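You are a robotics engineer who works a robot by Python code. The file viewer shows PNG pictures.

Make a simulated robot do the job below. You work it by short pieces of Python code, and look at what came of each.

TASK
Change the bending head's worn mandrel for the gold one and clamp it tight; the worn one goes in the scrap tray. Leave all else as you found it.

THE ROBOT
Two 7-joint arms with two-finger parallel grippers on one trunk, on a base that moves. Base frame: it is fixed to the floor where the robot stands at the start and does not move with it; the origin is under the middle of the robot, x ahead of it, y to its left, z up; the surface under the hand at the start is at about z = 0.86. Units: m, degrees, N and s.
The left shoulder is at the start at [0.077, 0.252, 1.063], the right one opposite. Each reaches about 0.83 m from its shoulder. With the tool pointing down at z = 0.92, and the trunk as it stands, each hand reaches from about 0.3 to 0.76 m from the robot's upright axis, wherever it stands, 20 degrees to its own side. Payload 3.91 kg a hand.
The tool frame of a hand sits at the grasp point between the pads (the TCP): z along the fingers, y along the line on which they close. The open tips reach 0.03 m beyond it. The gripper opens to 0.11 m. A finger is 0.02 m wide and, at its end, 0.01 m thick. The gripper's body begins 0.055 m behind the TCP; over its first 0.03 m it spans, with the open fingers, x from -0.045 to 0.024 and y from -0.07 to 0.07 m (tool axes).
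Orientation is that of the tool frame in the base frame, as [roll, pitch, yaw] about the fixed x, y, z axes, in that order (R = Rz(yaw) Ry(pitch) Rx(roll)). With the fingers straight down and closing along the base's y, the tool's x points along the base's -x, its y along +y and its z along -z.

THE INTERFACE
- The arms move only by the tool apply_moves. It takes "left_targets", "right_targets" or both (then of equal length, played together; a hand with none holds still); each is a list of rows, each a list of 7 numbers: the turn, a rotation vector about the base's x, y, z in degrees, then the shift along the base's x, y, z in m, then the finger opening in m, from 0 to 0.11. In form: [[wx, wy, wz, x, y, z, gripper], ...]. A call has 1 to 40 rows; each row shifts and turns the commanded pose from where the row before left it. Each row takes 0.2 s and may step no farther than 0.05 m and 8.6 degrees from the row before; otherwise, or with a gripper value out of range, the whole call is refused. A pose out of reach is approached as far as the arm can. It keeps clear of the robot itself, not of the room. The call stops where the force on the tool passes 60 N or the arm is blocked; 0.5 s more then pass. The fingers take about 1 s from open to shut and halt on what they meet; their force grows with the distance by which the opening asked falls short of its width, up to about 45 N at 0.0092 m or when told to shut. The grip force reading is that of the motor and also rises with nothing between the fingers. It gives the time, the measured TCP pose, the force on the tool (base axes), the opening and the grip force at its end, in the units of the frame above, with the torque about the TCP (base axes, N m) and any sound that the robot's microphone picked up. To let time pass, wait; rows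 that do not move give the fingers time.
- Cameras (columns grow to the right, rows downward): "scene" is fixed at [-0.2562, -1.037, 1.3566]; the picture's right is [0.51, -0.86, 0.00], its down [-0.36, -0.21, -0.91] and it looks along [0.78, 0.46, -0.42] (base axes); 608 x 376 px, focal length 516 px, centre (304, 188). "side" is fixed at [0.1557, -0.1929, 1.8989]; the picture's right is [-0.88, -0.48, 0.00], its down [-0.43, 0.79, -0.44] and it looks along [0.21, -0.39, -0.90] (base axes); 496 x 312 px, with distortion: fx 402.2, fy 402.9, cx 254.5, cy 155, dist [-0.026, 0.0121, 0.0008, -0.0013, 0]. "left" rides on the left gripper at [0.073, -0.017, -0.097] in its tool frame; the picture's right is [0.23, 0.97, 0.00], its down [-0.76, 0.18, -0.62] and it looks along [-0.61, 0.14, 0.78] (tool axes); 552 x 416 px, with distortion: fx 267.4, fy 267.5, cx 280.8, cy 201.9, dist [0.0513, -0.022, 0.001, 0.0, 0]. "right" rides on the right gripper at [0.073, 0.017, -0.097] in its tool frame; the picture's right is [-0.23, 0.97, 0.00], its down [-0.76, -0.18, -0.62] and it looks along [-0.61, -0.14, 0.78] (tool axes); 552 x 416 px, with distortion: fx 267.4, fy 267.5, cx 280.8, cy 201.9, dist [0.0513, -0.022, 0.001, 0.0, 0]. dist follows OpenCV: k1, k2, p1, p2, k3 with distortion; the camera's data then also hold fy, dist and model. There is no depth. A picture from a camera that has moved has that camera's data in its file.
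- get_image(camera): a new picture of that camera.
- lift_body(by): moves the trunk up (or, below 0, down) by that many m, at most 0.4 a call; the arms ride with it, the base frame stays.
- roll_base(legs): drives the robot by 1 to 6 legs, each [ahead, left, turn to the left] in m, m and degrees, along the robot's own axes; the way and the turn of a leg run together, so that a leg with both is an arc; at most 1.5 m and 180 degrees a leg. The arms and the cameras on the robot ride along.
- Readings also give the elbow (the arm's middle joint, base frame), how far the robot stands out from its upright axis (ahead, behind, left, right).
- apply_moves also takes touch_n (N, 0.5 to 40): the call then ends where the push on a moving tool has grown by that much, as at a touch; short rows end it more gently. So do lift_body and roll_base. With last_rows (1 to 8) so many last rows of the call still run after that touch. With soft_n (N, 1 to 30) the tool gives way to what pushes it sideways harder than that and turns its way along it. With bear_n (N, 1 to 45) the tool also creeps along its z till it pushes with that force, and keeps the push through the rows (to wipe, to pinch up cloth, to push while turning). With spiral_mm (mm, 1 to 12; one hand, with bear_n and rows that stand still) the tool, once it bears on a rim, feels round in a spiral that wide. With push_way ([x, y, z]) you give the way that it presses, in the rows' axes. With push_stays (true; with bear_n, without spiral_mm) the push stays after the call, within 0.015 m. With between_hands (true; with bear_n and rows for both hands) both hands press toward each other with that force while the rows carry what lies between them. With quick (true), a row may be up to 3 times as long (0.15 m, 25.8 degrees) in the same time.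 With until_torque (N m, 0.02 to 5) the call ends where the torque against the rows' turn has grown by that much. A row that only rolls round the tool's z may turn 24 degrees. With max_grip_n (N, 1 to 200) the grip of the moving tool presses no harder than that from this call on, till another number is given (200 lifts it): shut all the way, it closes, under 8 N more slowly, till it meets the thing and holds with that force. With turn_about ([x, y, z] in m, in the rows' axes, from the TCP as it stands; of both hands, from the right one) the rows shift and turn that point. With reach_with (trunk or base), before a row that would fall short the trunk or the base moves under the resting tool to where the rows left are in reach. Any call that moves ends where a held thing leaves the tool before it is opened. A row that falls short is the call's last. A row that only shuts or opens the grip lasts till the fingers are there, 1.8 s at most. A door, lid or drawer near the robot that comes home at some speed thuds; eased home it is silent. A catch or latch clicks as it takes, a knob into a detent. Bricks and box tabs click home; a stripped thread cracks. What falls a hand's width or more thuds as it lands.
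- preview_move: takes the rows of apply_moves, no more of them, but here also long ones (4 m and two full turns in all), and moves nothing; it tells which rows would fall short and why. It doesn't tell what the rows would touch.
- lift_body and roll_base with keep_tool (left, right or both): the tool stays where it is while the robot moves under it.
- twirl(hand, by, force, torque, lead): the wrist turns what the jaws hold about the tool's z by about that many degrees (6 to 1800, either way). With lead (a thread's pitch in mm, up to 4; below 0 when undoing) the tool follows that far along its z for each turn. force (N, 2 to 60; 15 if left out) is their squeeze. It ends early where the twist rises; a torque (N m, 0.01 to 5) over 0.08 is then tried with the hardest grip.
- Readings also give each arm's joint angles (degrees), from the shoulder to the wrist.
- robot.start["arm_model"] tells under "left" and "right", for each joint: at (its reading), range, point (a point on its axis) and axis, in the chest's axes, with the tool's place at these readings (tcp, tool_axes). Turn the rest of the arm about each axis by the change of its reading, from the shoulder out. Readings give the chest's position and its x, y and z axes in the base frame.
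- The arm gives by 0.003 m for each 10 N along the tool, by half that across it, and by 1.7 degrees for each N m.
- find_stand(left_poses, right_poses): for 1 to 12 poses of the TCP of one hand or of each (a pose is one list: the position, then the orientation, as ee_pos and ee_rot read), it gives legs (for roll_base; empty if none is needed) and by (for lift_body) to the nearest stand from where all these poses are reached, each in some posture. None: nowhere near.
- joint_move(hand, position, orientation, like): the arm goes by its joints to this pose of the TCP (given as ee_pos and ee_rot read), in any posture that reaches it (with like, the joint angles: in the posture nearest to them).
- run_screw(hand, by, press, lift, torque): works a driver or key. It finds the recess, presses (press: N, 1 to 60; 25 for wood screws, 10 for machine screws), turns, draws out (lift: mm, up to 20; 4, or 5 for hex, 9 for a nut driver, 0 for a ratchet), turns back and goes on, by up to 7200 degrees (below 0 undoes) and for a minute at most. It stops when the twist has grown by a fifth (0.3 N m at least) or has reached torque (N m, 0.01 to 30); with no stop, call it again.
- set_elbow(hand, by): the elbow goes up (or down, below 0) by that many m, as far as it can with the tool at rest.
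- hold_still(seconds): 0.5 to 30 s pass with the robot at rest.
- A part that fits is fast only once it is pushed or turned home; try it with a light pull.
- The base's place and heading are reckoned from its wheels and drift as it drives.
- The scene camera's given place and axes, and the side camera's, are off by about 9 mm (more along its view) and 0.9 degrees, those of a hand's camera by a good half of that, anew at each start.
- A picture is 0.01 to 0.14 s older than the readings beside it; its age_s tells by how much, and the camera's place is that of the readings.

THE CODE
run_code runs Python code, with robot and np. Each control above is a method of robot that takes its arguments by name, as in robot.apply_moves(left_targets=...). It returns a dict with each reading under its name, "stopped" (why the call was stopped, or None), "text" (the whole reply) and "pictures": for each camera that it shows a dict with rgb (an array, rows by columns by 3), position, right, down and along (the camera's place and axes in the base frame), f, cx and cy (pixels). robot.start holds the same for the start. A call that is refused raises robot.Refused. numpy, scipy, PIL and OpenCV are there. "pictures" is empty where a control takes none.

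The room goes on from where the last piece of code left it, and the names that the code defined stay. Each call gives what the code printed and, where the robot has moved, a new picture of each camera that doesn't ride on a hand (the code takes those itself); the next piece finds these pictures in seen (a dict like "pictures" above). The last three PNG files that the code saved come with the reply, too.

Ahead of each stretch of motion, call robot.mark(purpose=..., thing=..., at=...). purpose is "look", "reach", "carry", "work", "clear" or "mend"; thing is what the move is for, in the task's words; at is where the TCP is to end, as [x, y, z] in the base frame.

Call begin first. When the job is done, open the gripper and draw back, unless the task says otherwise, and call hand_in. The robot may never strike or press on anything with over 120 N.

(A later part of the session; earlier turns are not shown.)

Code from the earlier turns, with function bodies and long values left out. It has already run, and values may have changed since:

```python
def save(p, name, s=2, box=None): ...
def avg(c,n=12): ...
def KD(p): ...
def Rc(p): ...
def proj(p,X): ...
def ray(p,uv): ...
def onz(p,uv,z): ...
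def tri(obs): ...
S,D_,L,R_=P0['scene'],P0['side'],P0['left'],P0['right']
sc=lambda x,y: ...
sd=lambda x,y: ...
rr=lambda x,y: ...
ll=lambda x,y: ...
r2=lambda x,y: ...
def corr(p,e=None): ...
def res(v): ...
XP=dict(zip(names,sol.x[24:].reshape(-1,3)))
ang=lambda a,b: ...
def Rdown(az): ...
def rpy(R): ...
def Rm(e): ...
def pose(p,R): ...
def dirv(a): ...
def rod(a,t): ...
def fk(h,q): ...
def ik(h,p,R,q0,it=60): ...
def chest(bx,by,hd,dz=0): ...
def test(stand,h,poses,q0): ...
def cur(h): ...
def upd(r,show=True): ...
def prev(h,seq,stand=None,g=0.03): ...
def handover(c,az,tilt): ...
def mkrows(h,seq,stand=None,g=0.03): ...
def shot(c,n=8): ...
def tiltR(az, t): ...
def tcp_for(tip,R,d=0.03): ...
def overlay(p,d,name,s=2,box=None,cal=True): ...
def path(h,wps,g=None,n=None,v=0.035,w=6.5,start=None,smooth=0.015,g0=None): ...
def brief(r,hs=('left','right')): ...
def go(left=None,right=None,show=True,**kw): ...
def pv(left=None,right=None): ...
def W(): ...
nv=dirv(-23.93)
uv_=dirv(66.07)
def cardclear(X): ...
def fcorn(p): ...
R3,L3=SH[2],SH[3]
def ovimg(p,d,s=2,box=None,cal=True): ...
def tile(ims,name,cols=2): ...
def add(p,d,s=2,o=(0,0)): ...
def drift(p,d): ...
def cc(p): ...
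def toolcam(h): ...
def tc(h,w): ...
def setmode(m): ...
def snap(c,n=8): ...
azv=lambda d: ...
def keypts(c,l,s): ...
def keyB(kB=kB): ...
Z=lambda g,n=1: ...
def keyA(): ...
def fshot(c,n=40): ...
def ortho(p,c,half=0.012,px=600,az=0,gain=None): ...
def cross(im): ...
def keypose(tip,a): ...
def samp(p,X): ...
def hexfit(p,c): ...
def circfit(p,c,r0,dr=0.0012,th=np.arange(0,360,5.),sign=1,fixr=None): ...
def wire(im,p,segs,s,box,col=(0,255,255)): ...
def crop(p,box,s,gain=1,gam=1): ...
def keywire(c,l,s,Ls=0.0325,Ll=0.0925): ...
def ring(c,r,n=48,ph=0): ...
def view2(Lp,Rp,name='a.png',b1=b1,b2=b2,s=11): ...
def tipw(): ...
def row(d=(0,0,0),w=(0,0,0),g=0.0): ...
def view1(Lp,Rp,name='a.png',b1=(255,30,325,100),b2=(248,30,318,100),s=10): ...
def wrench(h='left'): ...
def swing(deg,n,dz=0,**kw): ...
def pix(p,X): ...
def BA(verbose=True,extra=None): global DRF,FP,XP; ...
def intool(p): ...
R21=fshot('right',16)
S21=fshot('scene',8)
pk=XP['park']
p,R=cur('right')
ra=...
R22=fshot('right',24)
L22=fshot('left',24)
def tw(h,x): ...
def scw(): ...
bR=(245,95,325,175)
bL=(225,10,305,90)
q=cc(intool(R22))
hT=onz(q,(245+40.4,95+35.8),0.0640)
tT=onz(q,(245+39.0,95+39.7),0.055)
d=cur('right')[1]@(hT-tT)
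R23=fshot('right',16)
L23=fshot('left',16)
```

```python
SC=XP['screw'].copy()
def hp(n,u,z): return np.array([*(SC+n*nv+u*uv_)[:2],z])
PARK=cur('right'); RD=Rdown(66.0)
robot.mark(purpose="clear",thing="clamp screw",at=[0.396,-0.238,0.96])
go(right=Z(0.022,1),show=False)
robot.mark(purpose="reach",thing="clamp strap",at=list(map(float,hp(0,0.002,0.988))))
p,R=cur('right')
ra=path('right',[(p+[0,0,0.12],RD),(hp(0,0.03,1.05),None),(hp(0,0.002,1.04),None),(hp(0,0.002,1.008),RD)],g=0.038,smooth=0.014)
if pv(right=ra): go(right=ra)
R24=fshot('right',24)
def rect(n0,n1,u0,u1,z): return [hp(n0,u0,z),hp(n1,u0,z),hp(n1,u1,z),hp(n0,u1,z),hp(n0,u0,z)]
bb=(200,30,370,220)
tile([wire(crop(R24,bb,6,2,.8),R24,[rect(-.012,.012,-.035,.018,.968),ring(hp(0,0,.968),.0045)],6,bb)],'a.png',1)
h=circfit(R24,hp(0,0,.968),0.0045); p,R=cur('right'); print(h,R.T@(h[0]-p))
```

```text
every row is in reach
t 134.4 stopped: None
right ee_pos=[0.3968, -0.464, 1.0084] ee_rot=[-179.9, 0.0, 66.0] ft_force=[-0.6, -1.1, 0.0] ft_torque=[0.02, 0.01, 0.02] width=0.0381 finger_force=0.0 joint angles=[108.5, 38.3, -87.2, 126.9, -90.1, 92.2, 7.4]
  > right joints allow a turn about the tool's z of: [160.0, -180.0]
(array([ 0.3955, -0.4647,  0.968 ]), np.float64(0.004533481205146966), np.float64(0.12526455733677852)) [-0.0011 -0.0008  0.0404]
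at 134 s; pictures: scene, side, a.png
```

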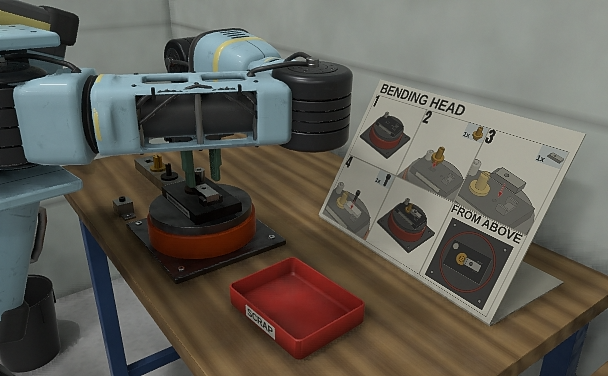

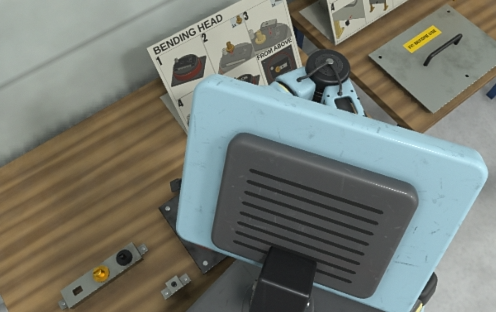

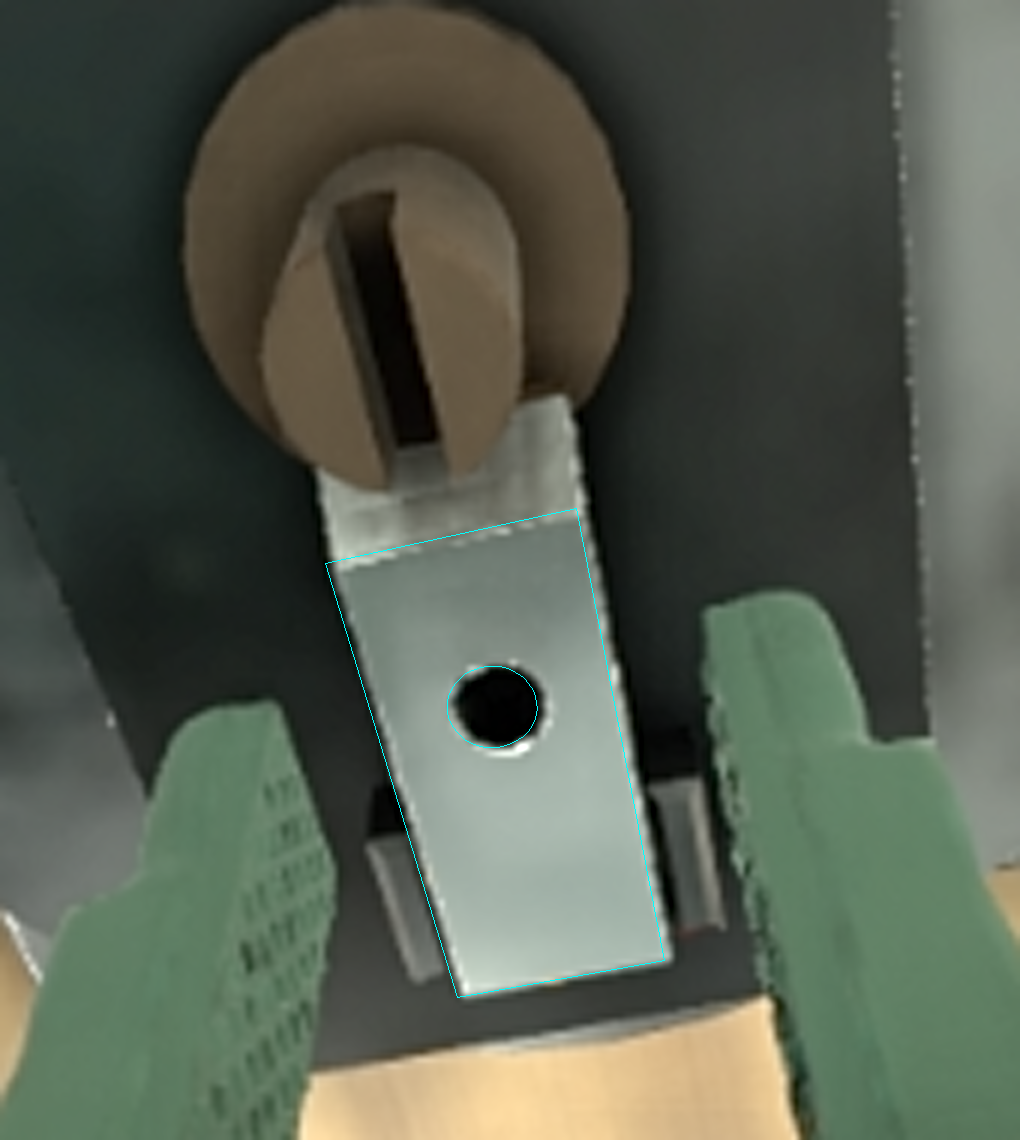

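```python
d=R@np.array([0,-0.0007,0])
go(right=[row(d+[0,0,-0.004],g=0.034),row((0,0,-0.008),g=0.034),row((0,0,-0.005),g=0.034),row((0,0,-0.002),g=0.034)],show=False)
R25a=fshot('right',16)
go(right=Z(0.0,2),max_grip_n=25)
R25=fshot('right',32); STRAP=cur('right')
robot.mark(purpose="carry",thing="clamp strap",at=list(map(float,hp(-0.032,0.205,0.893))))
go(right=[row((0,0,0.002))]+[row(-0.0004*uv_+[0,0,0.005])]*3,touch_n=5)
R26=fshot('right',16); S26=fshot('scene',8)
tile([crop(R25,bb,4,2,.8),crop(R26,bb,4,2,.8),crop(S26,(170,160,235,225),10,1.5,.7)],'a.png',3)
```

```text
t 136.7 stopped: None
right ee_pos=[0.3968, -0.4632, 0.9898] ee_rot=[-179.9, 0.0, 66.0] ft_force=[-0.7, 0.3, -0.1] ft_torque=[-0.02, -0.04, -0.03] width=0.0238 finger_force=22.8 joint angles=[106.4, 38.2, -88.7, 126.9, -93.1, 91.0, 7.6]
  > left_mean force: [-0.34, -0.03, -0.1]
  > right_mean force: [-0.17, -0.07, 0.28]
  > right joints allow a turn about the tool's z of: [160.0, -180.0]
t 138.0 stopped: None
right ee_pos=[0.3959, -0.4645, 1.0053] ee_rot=[-179.9, 0.0, 66.0] ft_force=[0.5, 0.5, -0.4] ft_torque=[0.04, 0.02, 0.01] width=0.0238 finger_force=22.3 joint angles=[108.0, 38.5, -87.1, 127.0, -90.5, 92.3, 7.4]
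  > right joints allow a turn about the tool's z of: [160.0, -180.0]
at 138 s; pictures: scene, side
```

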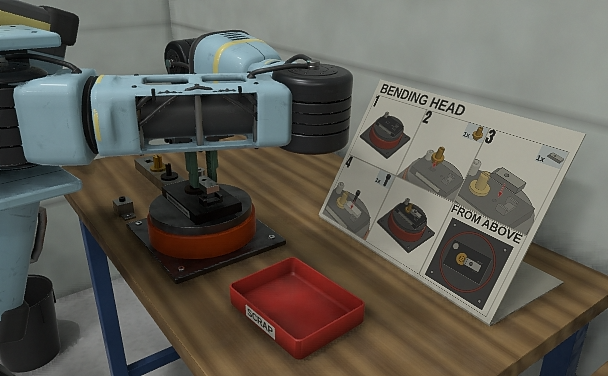

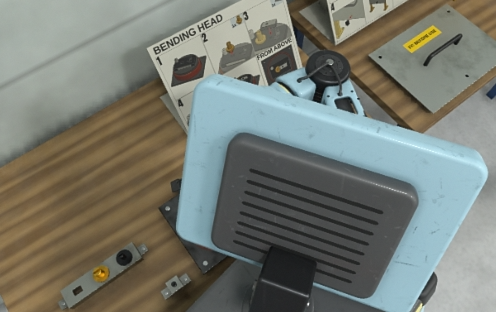

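```python
tile([crop(R25,bb,4,2,.8),crop(R26,bb,4,2,.8),crop(S26,(170,160,235,225),10,1.5,.7)],'a.png',2)
```

```text
at 138 s; pictures: a.png
```

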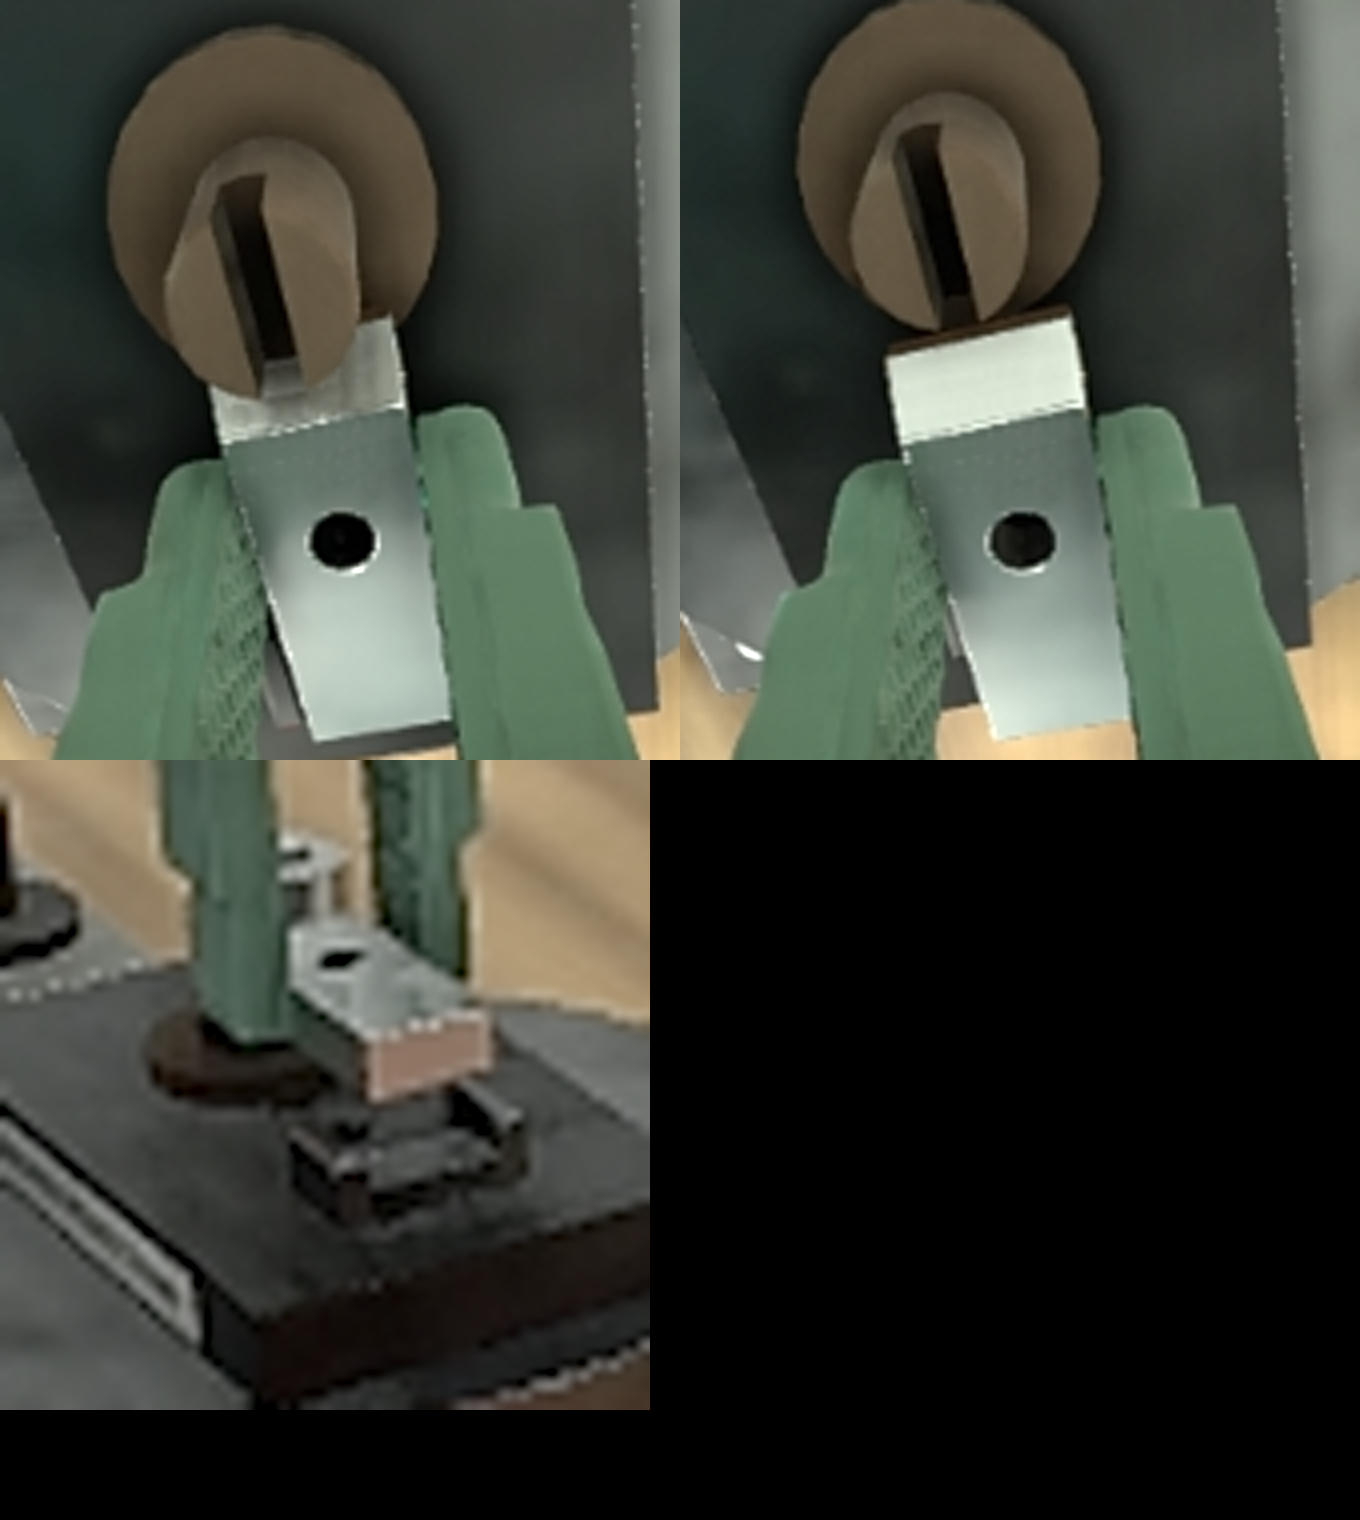

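```python
p,R=cur('right')
ra=path('right',[(hp(0,0.0,1.048),RD),(hp(-0.028,0.17,1.045),None),(hp(-0.032,0.205,0.98),None),(hp(-0.032,0.205,0.899),RD)],g=0.0,smooth=0.012)
if pv(right=ra):
    go(right=ra,show=False)
    r=go(right=[row((0,0,-0.0012))]*9,touch_n=3)
R27=fshot('right',24); STRAPT=cur('right')
if r['stopped']:
    robot.mark(purpose="clear",thing="clamp strap",at=list(map(float,hp(-0.032,0.205,0.95))))
    go(right=Z(0.036,1),show=False)
    robot.mark(purpose="reach",thing="worn mandrel",at=list(map(float,hp(0,0.038,0.99))))
    RT=tiltR(66,12)
    ra=path('right',[(hp(-0.032,0.205,0.98),RD),(hp(-0.028,0.17,1.045),None),(tcp_for(hp(0,0.038,1.02),RT),RT),(tcp_for(hp(0,0.038,0.992),RT),RT)],g=0.036,smooth=0.012)
    if pv(right=ra): go(right=ra)
    R28=fshot('right',24)
    tile([crop(R27,bb,4,1.3,.8),wire(crop(R28,bb,4,2,.8),R28,[ring(hp(0,.038,.9825),.01),ring(hp(0,.038,.956),.02)],4,bb)],'a.png',2)
```

```text
every row is in reach
t 143.0 stopped: stopped in row 7 (right hand): the force on the tool changed by as much as was asked; the commanded pose now lies on the row's line, as far along as the tool got
right ee_pos=[0.4484, -0.2643, 0.8935] ee_rot=[-179.8, 0.2, 66.0] ft_force=[-1.1, 0.6, -0.2] ft_torque=[0.09, -0.04, -0.01] width=0.0238 finger_force=22.4 joint angles=[100.8, 0.6, -99.4, 96.8, -100.7, 81.9, 16.7]
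  > right joints allow a turn about the tool's z of: [170.0, -190.0]
  > stopped in row 7 (right hand): the force on the tool changed by as much as was asked; the commanded pose now lies on the row's line, as far along as the tool got
every row is in reach
t 146.3 stopped: None
right ee_pos=[0.4091, -0.434, 1.0217] ee_rot=[179.9, -12.0, 66.0] ft_force=[0.1, -0.9, 0.3] ft_torque=[0.03, 0.01, 0.01] width=0.0357 finger_force=0.0 joint angles=[106.1, 39.4, -82.6, 128.0, -91.5, 83.8, 7.5]
  > right joints allow a turn about the tool's z of: [160.0, -180.0]
at 146 s; pictures: scene, side, a.png
```

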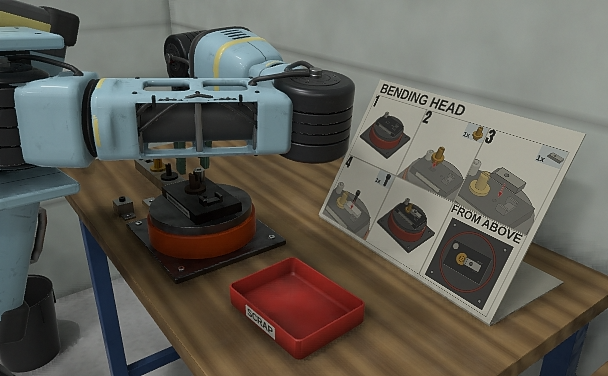

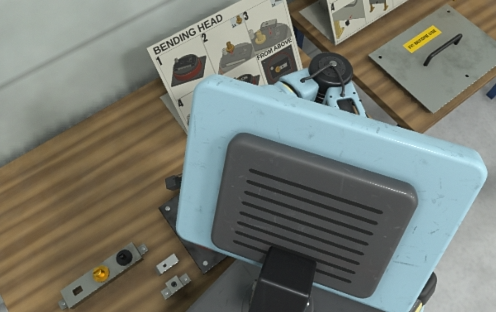

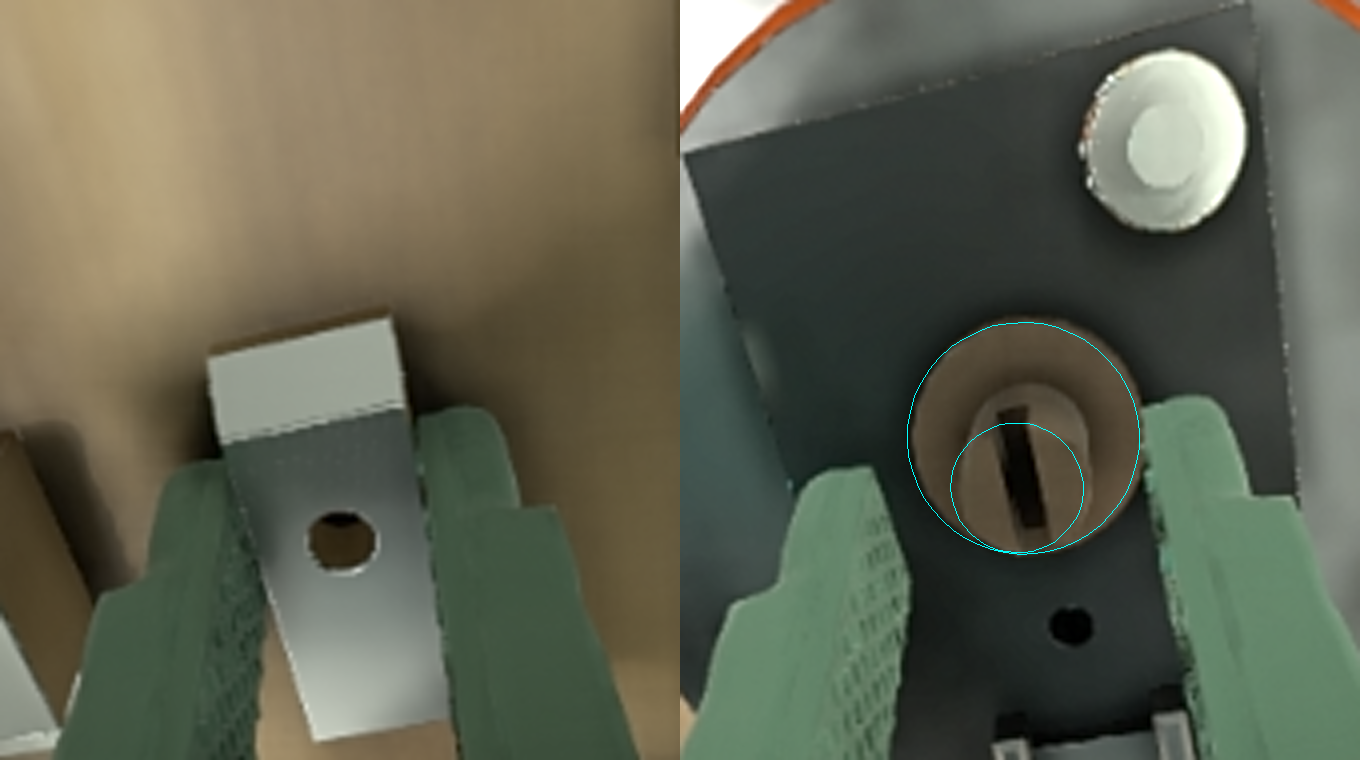

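```python
cf=circfit(R28,hp(0.001,.038,.956),0.02,dr=0.002,sign=-1,th=np.arange(10,280,5.)); p,R=cur('right'); tipc=p+0.03*R[:,2]
dd=cf[0]-tipc; print(cf,dd@nv,dd@uv_,dd[2])
d=(dd@nv)*nv+(dd@uv_+0.002)*uv_
go(right=[row(d+[0,0,-0.005],g=0.032),row((0,0,-0.011),g=0.032),row((0,0,-0.01),g=0.032),row((0,0,-0.0035),g=0.032)],show=False)
R29a=fshot('right',16)
go(right=Z(0.0,2),max_grip_n=30)
R29=fshot('right',32); WORN=cur('right')
robot.mark(purpose="carry",thing="worn mandrel",at=[0.29,-0.715,0.92])
r=go(right=[row((0,0,0.002))]+[row((0,0,0.005))]*5,touch_n=12)
R30=fshot('right',32); S30=fshot('scene',8); WORNUP=cur('right')
tile([crop(R29,bb,4,2,.8),crop(R30,bb,4,2,.8),crop(S30,(170,145,235,210),10,1.5,.7)],'a.png',2)
```

```text
(array([ 0.4114, -0.4299,  0.956 ]), np.float64(0.020202075273431104), np.float64(0.2335847606345677)) 0.00036050597338944484 -0.0015421730358251482 -0.036355616672094304
t 148.6 stopped: None
right ee_pos=[0.4092, -0.4335, 0.9922] ee_rot=[179.9, -12.0, 65.9] ft_force=[0.8, 0.5, 0.3] ft_torque=[-0.03, 0.04, 0.01] width=0.019 finger_force=26.8 joint angles=[102.8, 39.6, -84.8, 128.0, -96.0, 82.0, 7.1]
  > left_mean force: [0.1, -0.04, -0.08]
  > right_mean force: [-0.03, 0.07, 0.04]
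  > right joints allow a turn about the tool's z of: [160.0, -180.0]
t 150.2 stopped: None
right ee_pos=[0.4086, -0.4329, 1.0193] ee_rot=[179.9, -12.0, 65.9] ft_force=[-0.5, -0.1, -0.9] ft_torque=[-0.01, 0.04, -0.01] width=0.019 finger_force=26.9 joint angles=[105.4, 39.4, -82.3, 128.1, -92.0, 84.1, 7.4]
  > right joints allow a turn about the tool's z of: [160.0, -180.0]
at 150 s; pictures: scene, side, a.png
```

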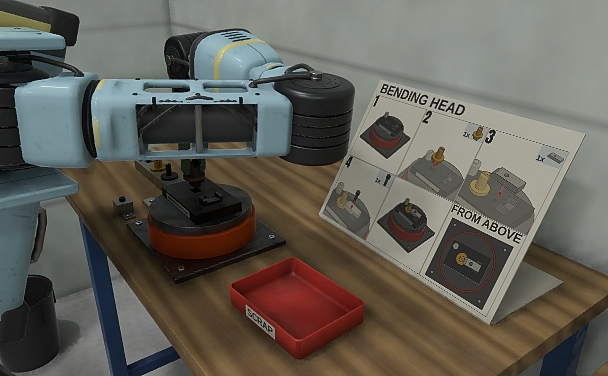

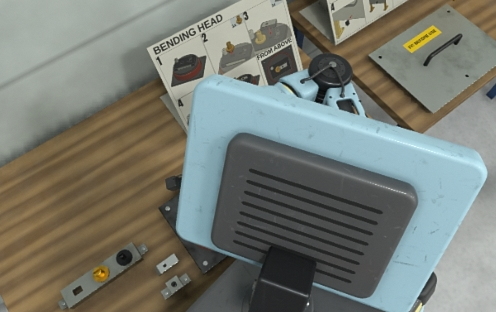

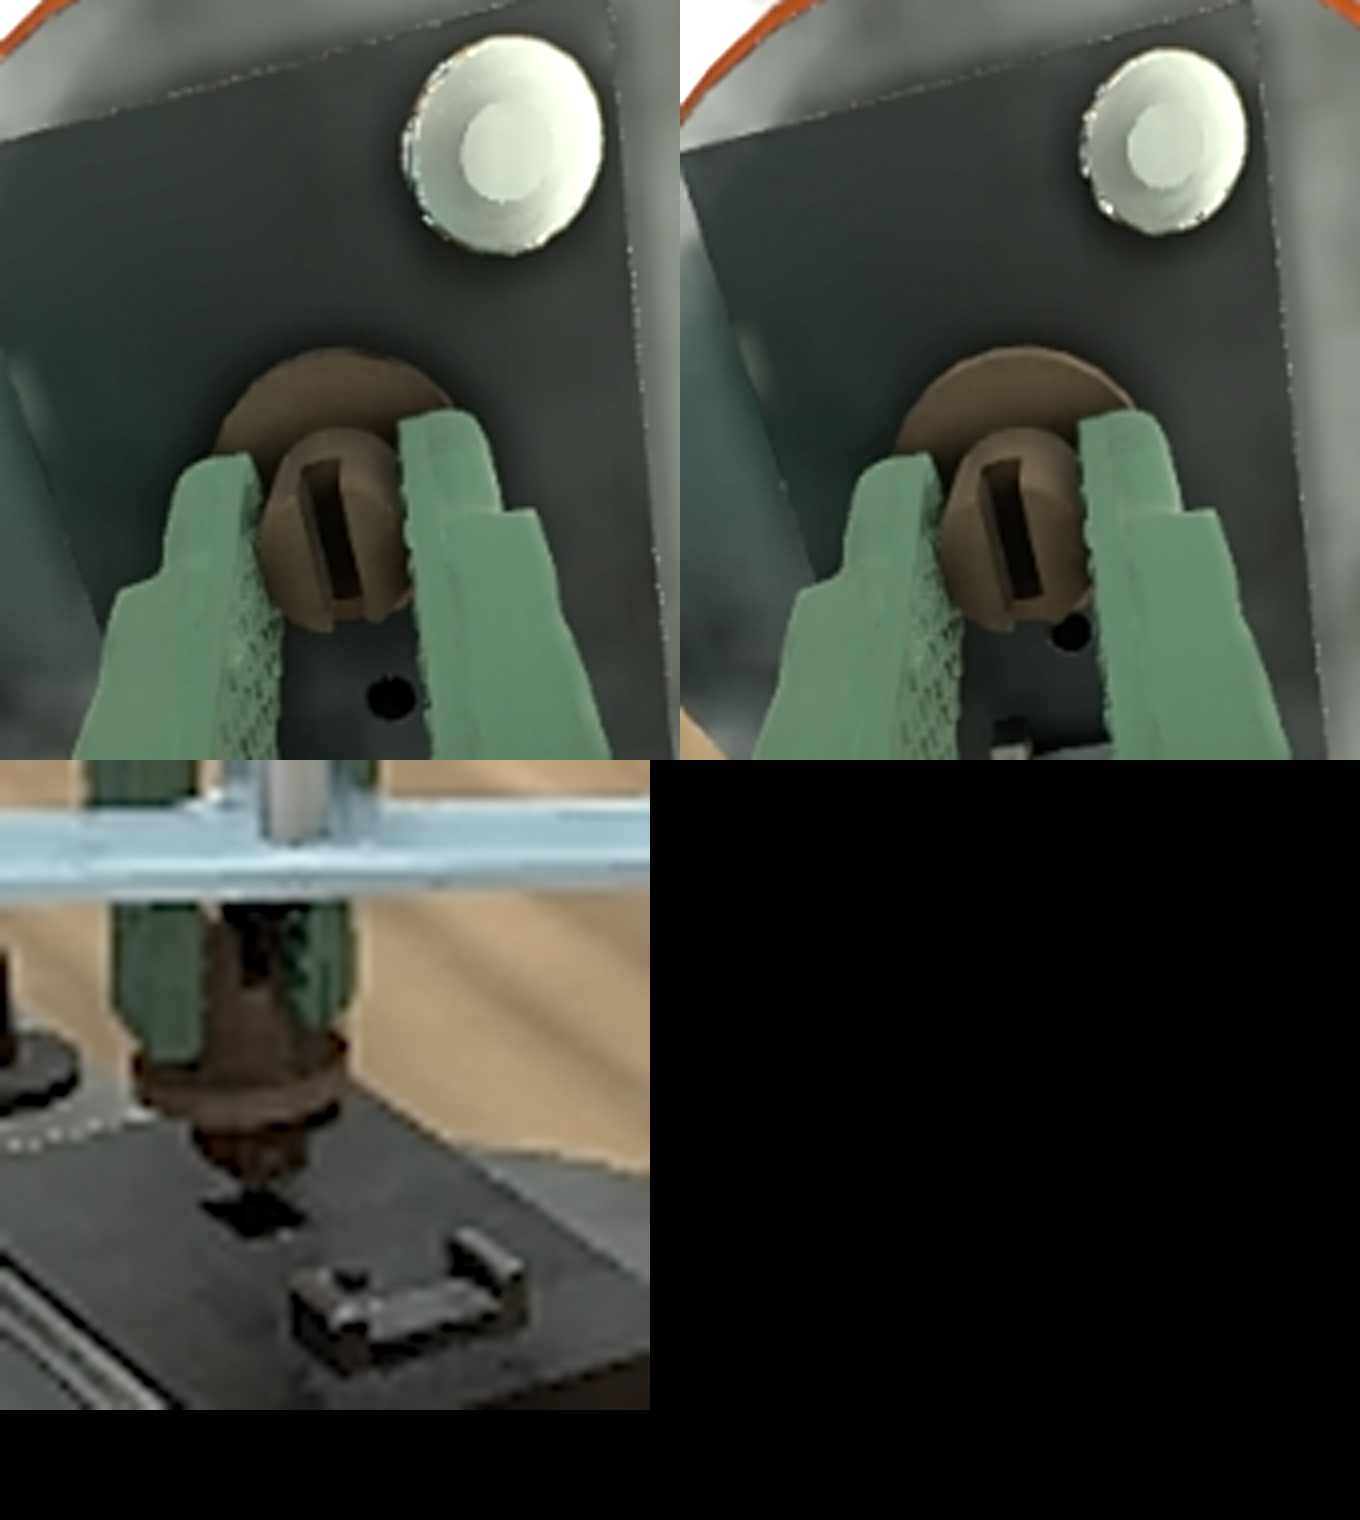

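```python
tc1=tri([(cc(S),(693/3,858/3)),(cc(R3),(224/2,221/2))]);tc2=tri([(cc(S),(880/3,772/3)),(cc(R3),(430/2,256/2))]); print(tc1,tc2)
tr=np.mean([onz(cc(S),uv,0.894) for uv in [(693/3,858/3),(880/3,772/3),(1093/3,908/3),(895/3,1022/3)]],0); print(tr)
tp=tr+0.012*uv_+0.005*nv
p,R=cur('right')
ra=path('right',[(p+[0,0,0.035],RT),([tp[0]+0.015,tp[1]+0.035,1.03],None),([tp[0],tp[1],0.97],None),([tp[0],tp[1],0.93],RT)],g=0.0,smooth=0.012)
G=XP['goldtop']
back=[([tp[0],tp[1],1.0],RT),(hp(0,-0.13,1.05),None),(hp(0,0.0,1.05),RT)]
rb=path('right',back+[(tcp_for([G[0],G[1],1.0],RT)-0.03*uv_,None),(tcp_for([G[0],G[1],0.9],RT),RT)],g=0.03,start=(np.array([tp[0],tp[1],0.93]),RT),n=22)
if pv(right=ra+rb):
    go(right=ra,show=False)
    r=go(right=[row((0,0,-0.0015))]*12,touch_n=3)
R31=fshot('right',8); save(R31,'a.png',1.5)
```

```text
(array([ 0.2586, -0.6226,  0.8945]), [array([-0.3, -0. ]), array([0.4, 0.2])]) (array([ 0.3791, -0.6617,  0.8923]), [array([ 0.3, -0.1]), array([-0.3, -0.3])])
[ 0.2907 -0.7186  0.894 ]
every row is in reach
t 155.1 stopped: stopped in row 6 (right hand): the force on the tool changed by as much as was asked; the commanded pose now lies on the row's line, as far along as the tool got
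right ee_pos=[0.2997, -0.7108, 0.922] ee_rot=[179.9, -12.0, 65.9] ft_force=[-0.2, 0.2, 0.4] ft_torque=[-0.05, 0.02, 0.03] width=0.019 finger_force=27.0 joint angles=[87.7, 90.7, -84.0, 126.2, -90.9, 67.9, -47.0]
  > right joints allow a turn about the tool's z of: [220.0, -120.0]
  > stopped in row 6 (right hand): the force on the tool changed by as much as was asked; the commanded pose now lies on the row's line, as far along as the tool got
at 155 s; pictures: scene, side, a.png
```

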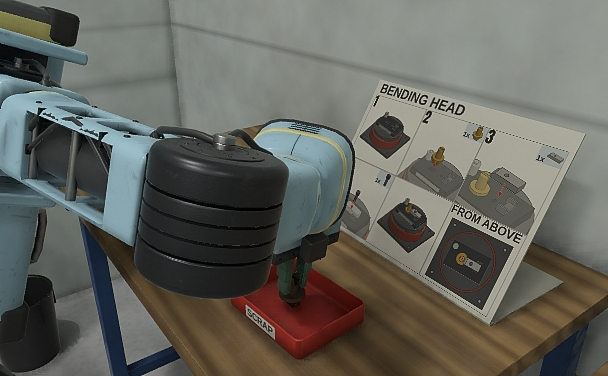

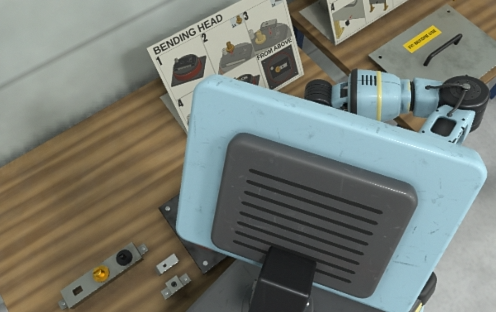

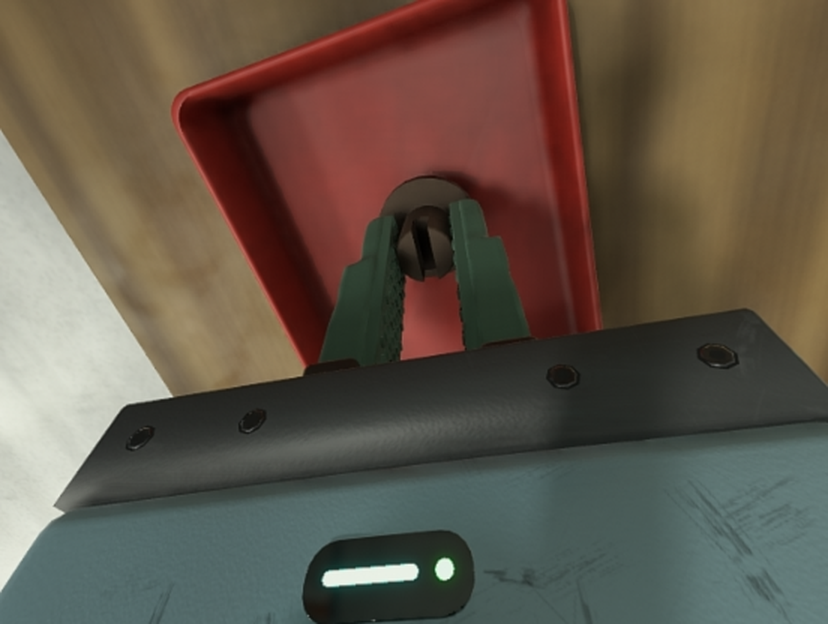

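```python
robot.mark(purpose="clear",thing="worn mandrel",at=[float(tp[0]),float(tp[1]),1.0])
go(right=Z(0.036,1),show=False)
gh=tcp_for([G[0],G[1],G[2]+0.0095],RT)+0.002*uv_
robot.mark(purpose="reach",thing="gold mandrel",at=list(map(float,gh-[0,0,0.0295])))
p,R=cur('right')
mid=(hp(0.005,0.02,1.045),RT)
ra=path('right',[(p+[0,0,0.07],RT),(hp(0.005,-0.13,1.045),None),mid],g=0.036,v=0.04)
rb=path('right',[(hp(0.025,0.2,1.045),None),(gh+[0,0,0.035],None),(gh,RT)],g=0.036,start=mid,v=0.04)
if pv(right=ra+rb):
    go(right=ra); R32=fshot('right',32)
    go(right=rb); R33=fshot('right',32); L33=fshot('left',16)
    tile([cross(ortho(R32,hp(0,0.02,0.951),0.04,760,66.07,gain=4)),cross(ortho(R33,G,0.04,760,66.07,gain=1)),wire(crop(R33,bb,4,1,.8),R33,[ring(G,.009),ring([G[0],G[1],0.8905],.02)],4,bb),crop(L33,(40,0,230,190),4)],'a.png',2)
```

```text
every row is in reach
t 158.5 stopped: None
right ee_pos=[0.4079, -0.4487, 1.0456] ee_rot=[179.9, -11.9, 65.9] ft_force=[-0.3, -0.2, 1.2] ft_torque=[-0.01, 0.01, -0.01] width=0.0365 finger_force=0.0 joint angles=[104.7, 40.9, -76.1, 128.0, -88.5, 88.9, 5.8]
  > right joints allow a turn about the tool's z of: [160.0, -170.0]
t 161.3 stopped: None
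right ee_pos=[0.5666, -0.1755, 0.9588] ee_rot=[179.9, -12.0, 66.0] ft_force=[-0.2, 0.5, 0.0] ft_torque=[-0.04, -0.06, 0.01] width=0.0365 finger_force=0.0 joint angles=[101.5, -14.4, -87.2, 64.6, -99.7, 78.8, -2.3]
  > right joints allow a turn about the tool's z of: [180.0, -170.0]
at 161 s; pictures: scene, side, a.png
```

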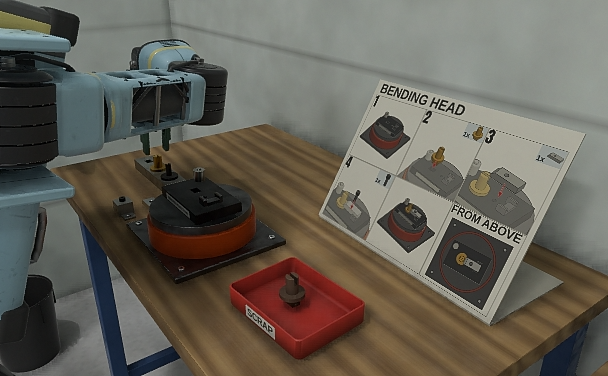

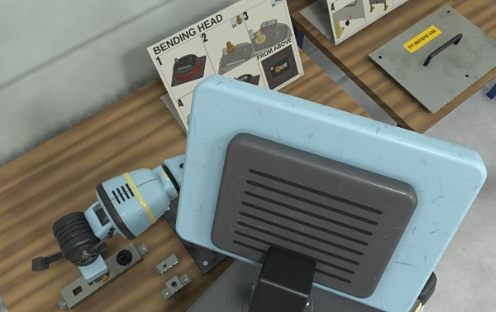

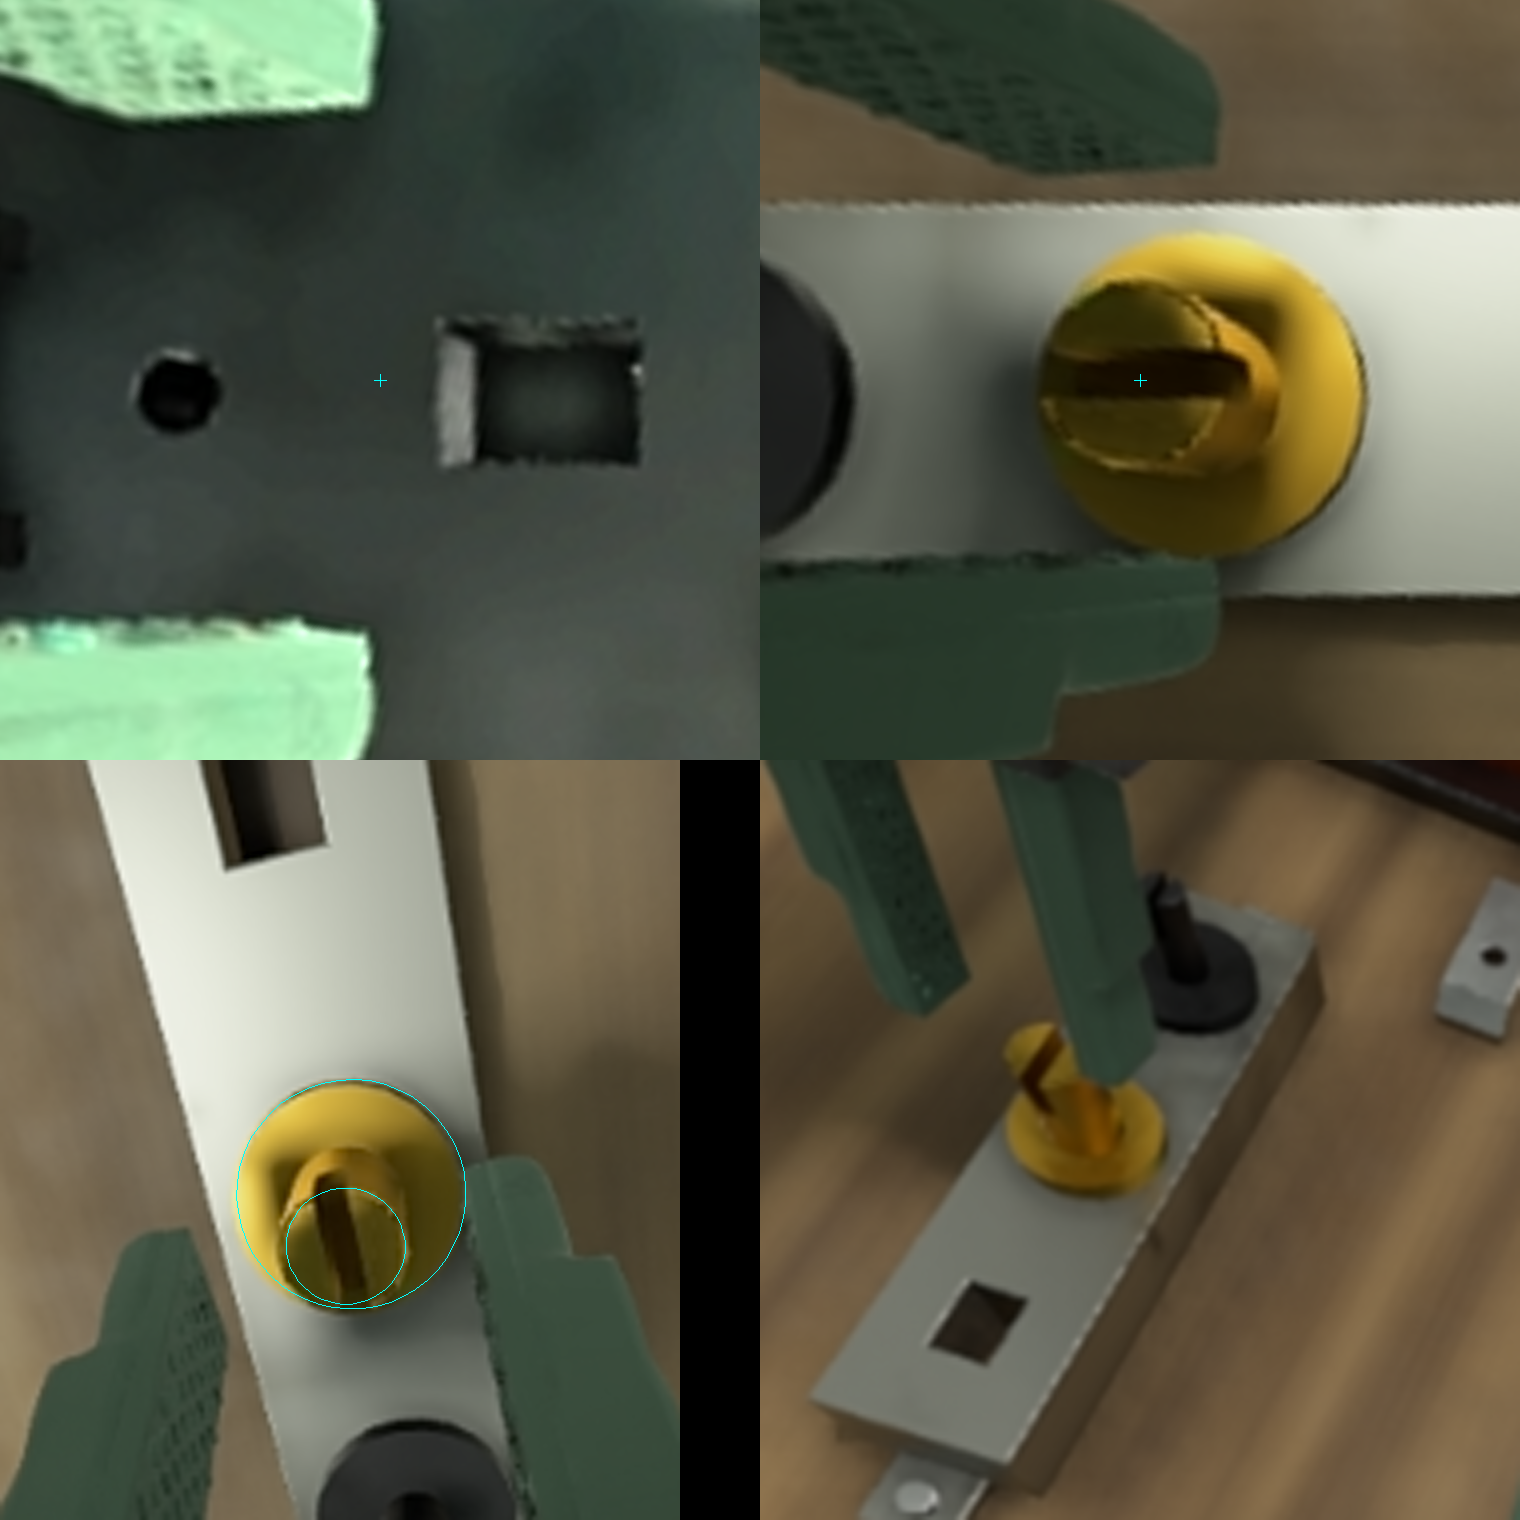

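```python
def chan(p,w):
    q=dict(p); q['fl']=np.repeat((p['fl']@np.array(w,np.float32))[...,None],3,2); return q
p,R=cur('right'); tipc=p+0.03*R[:,2]
zf=tipc[2]-0.0364
cf=circfit(chan(R33,(-0.0,0,1)),[G[0],G[1],zf],0.02,dr=0.002,sign=1,th=np.r_[np.arange(-80,130,5.)]); dd=cf[0]-tipc; print(cf,dd@nv,dd@uv_)
d=(dd@nv)*nv+(dd@uv_+0.002)*uv_
go(right=[row(d+[0,0,-0.005],g=0.032),row((0,0,-0.011),g=0.032),row((0,0,-0.01),g=0.032),row((0,0,-0.0035),g=0.032)],show=False)
go(right=Z(0.0,2),max_grip_n=30)
R34=fshot('right',32); GOLD=cur('right')
robot.mark(purpose="carry",thing="gold mandrel",at=list(map(float,WORN[0])))
r=go(right=[row((0,0,0.002))]+[row((0,0,0.005))]*4,touch_n=12)
R35=fshot('right',32); L35=fshot('left',16)
bz=(240,100,330,200)
tile([crop(R29,bz,7,2,.8),crop(R35,bz,7,1,.8),crop(R34,bz,7,1,.8),crop(L35,(60,10,170,120),6)],'a.png',2)
```

```text
(array([ 0.569 , -0.1708,  0.8931]), np.float64(0.019531634484283418), np.float64(0.5803931929113711)) 0.00022992967512239893 -0.0009758177719594467
t 163.9 stopped: None
right ee_pos=[0.5677, -0.1756, 0.931] ee_rot=[179.9, -11.9, 66.0] ft_force=[-0.1, -0.2, -0.4] ft_torque=[-0.02, 0.0, 0.01] width=0.0193 finger_force=26.1 joint angles=[98.9, -14.9, -89.2, 62.9, -101.2, 76.4, -3.2]
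  > left_mean force: [0.17, 0.08, 0.05]
  > right_mean force: [0.03, -0.32, 0.15]
  > right joints allow a turn about the tool's z of: [180.0, -160.0]
t 165.3 stopped: None
right ee_pos=[0.5677, -0.1756, 0.9519] ee_rot=[179.9, -11.9, 66.0] ft_force=[0.1, -0.6, -1.5] ft_torque=[-0.05, 0.02, 0.02] width=0.0193 finger_force=26.6 joint angles=[100.9, -14.5, -87.7, 64.2, -99.9, 78.2, -2.5]
  > right joints allow a turn about the tool's z of: [180.0, -170.0]
at 165 s; pictures: scene, side, a.png
```

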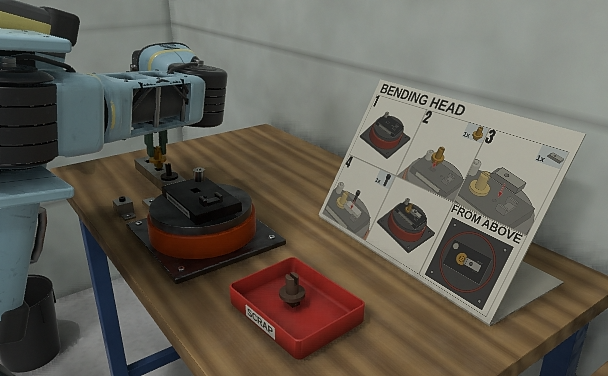

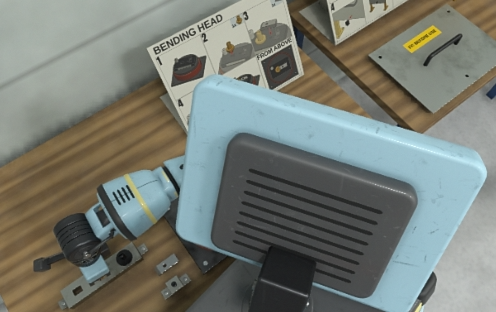

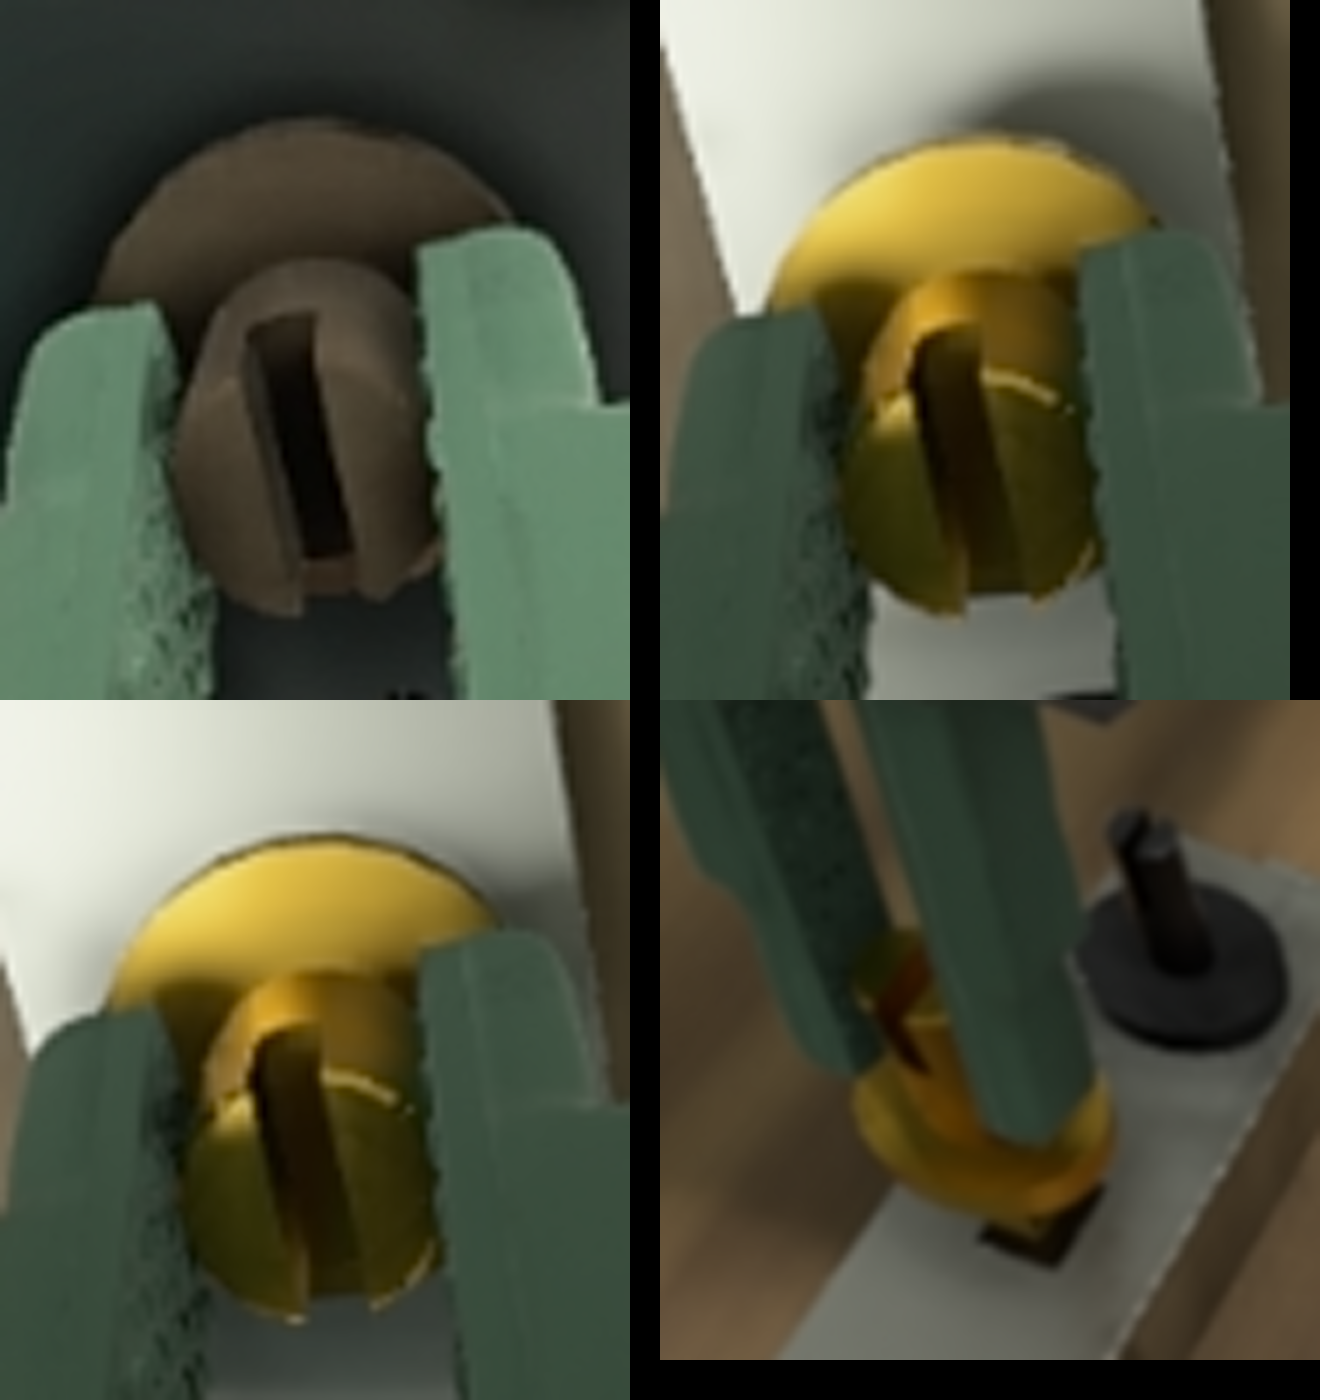

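```python
p,R=cur('right'); hv=np.array([0.4088,-0.4334,1.018])+0.001*uv_
ra=path('right',[(p+[-0.002,-0.005,0.05],RT),(p-0.06*uv_+[0,0,0.11],None),(hv+0.02*uv_+[0,0,0.05],None),(hv+[0,0,0.03],None),(hv,RT)],g=0.0,smooth=0.012)
if pv(right=ra): go(right=ra+Z(0.0,1))
R36=fshot('right',32); S36=fshot('scene',16)
tile([crop(R30,bb,4,2,.8),crop(R36,bb,4,2,.8),crop(S30,(170,145,235,210),10,1.5,.7),crop(S36,(170,145,235,210),10,1.5,.7)],'a.png',2)
```

```text
every row is in reach
t 168.4 stopped: None
right ee_pos=[0.4097, -0.4306, 1.0171] ee_rot=[-179.7, -12.2, 66.5] ft_force=[-0.2, 0.1, -1.8] ft_torque=[0.02, 0.0, 0.01] width=0.0193 finger_force=25.7 joint angles=[100.3, 38.3, -77.1, 127.7, -93.5, 87.9, 6.8]
  > right joints allow a turn about the tool's z of: [160.0, -180.0]
at 168 s; pictures: scene, side, a.png
```

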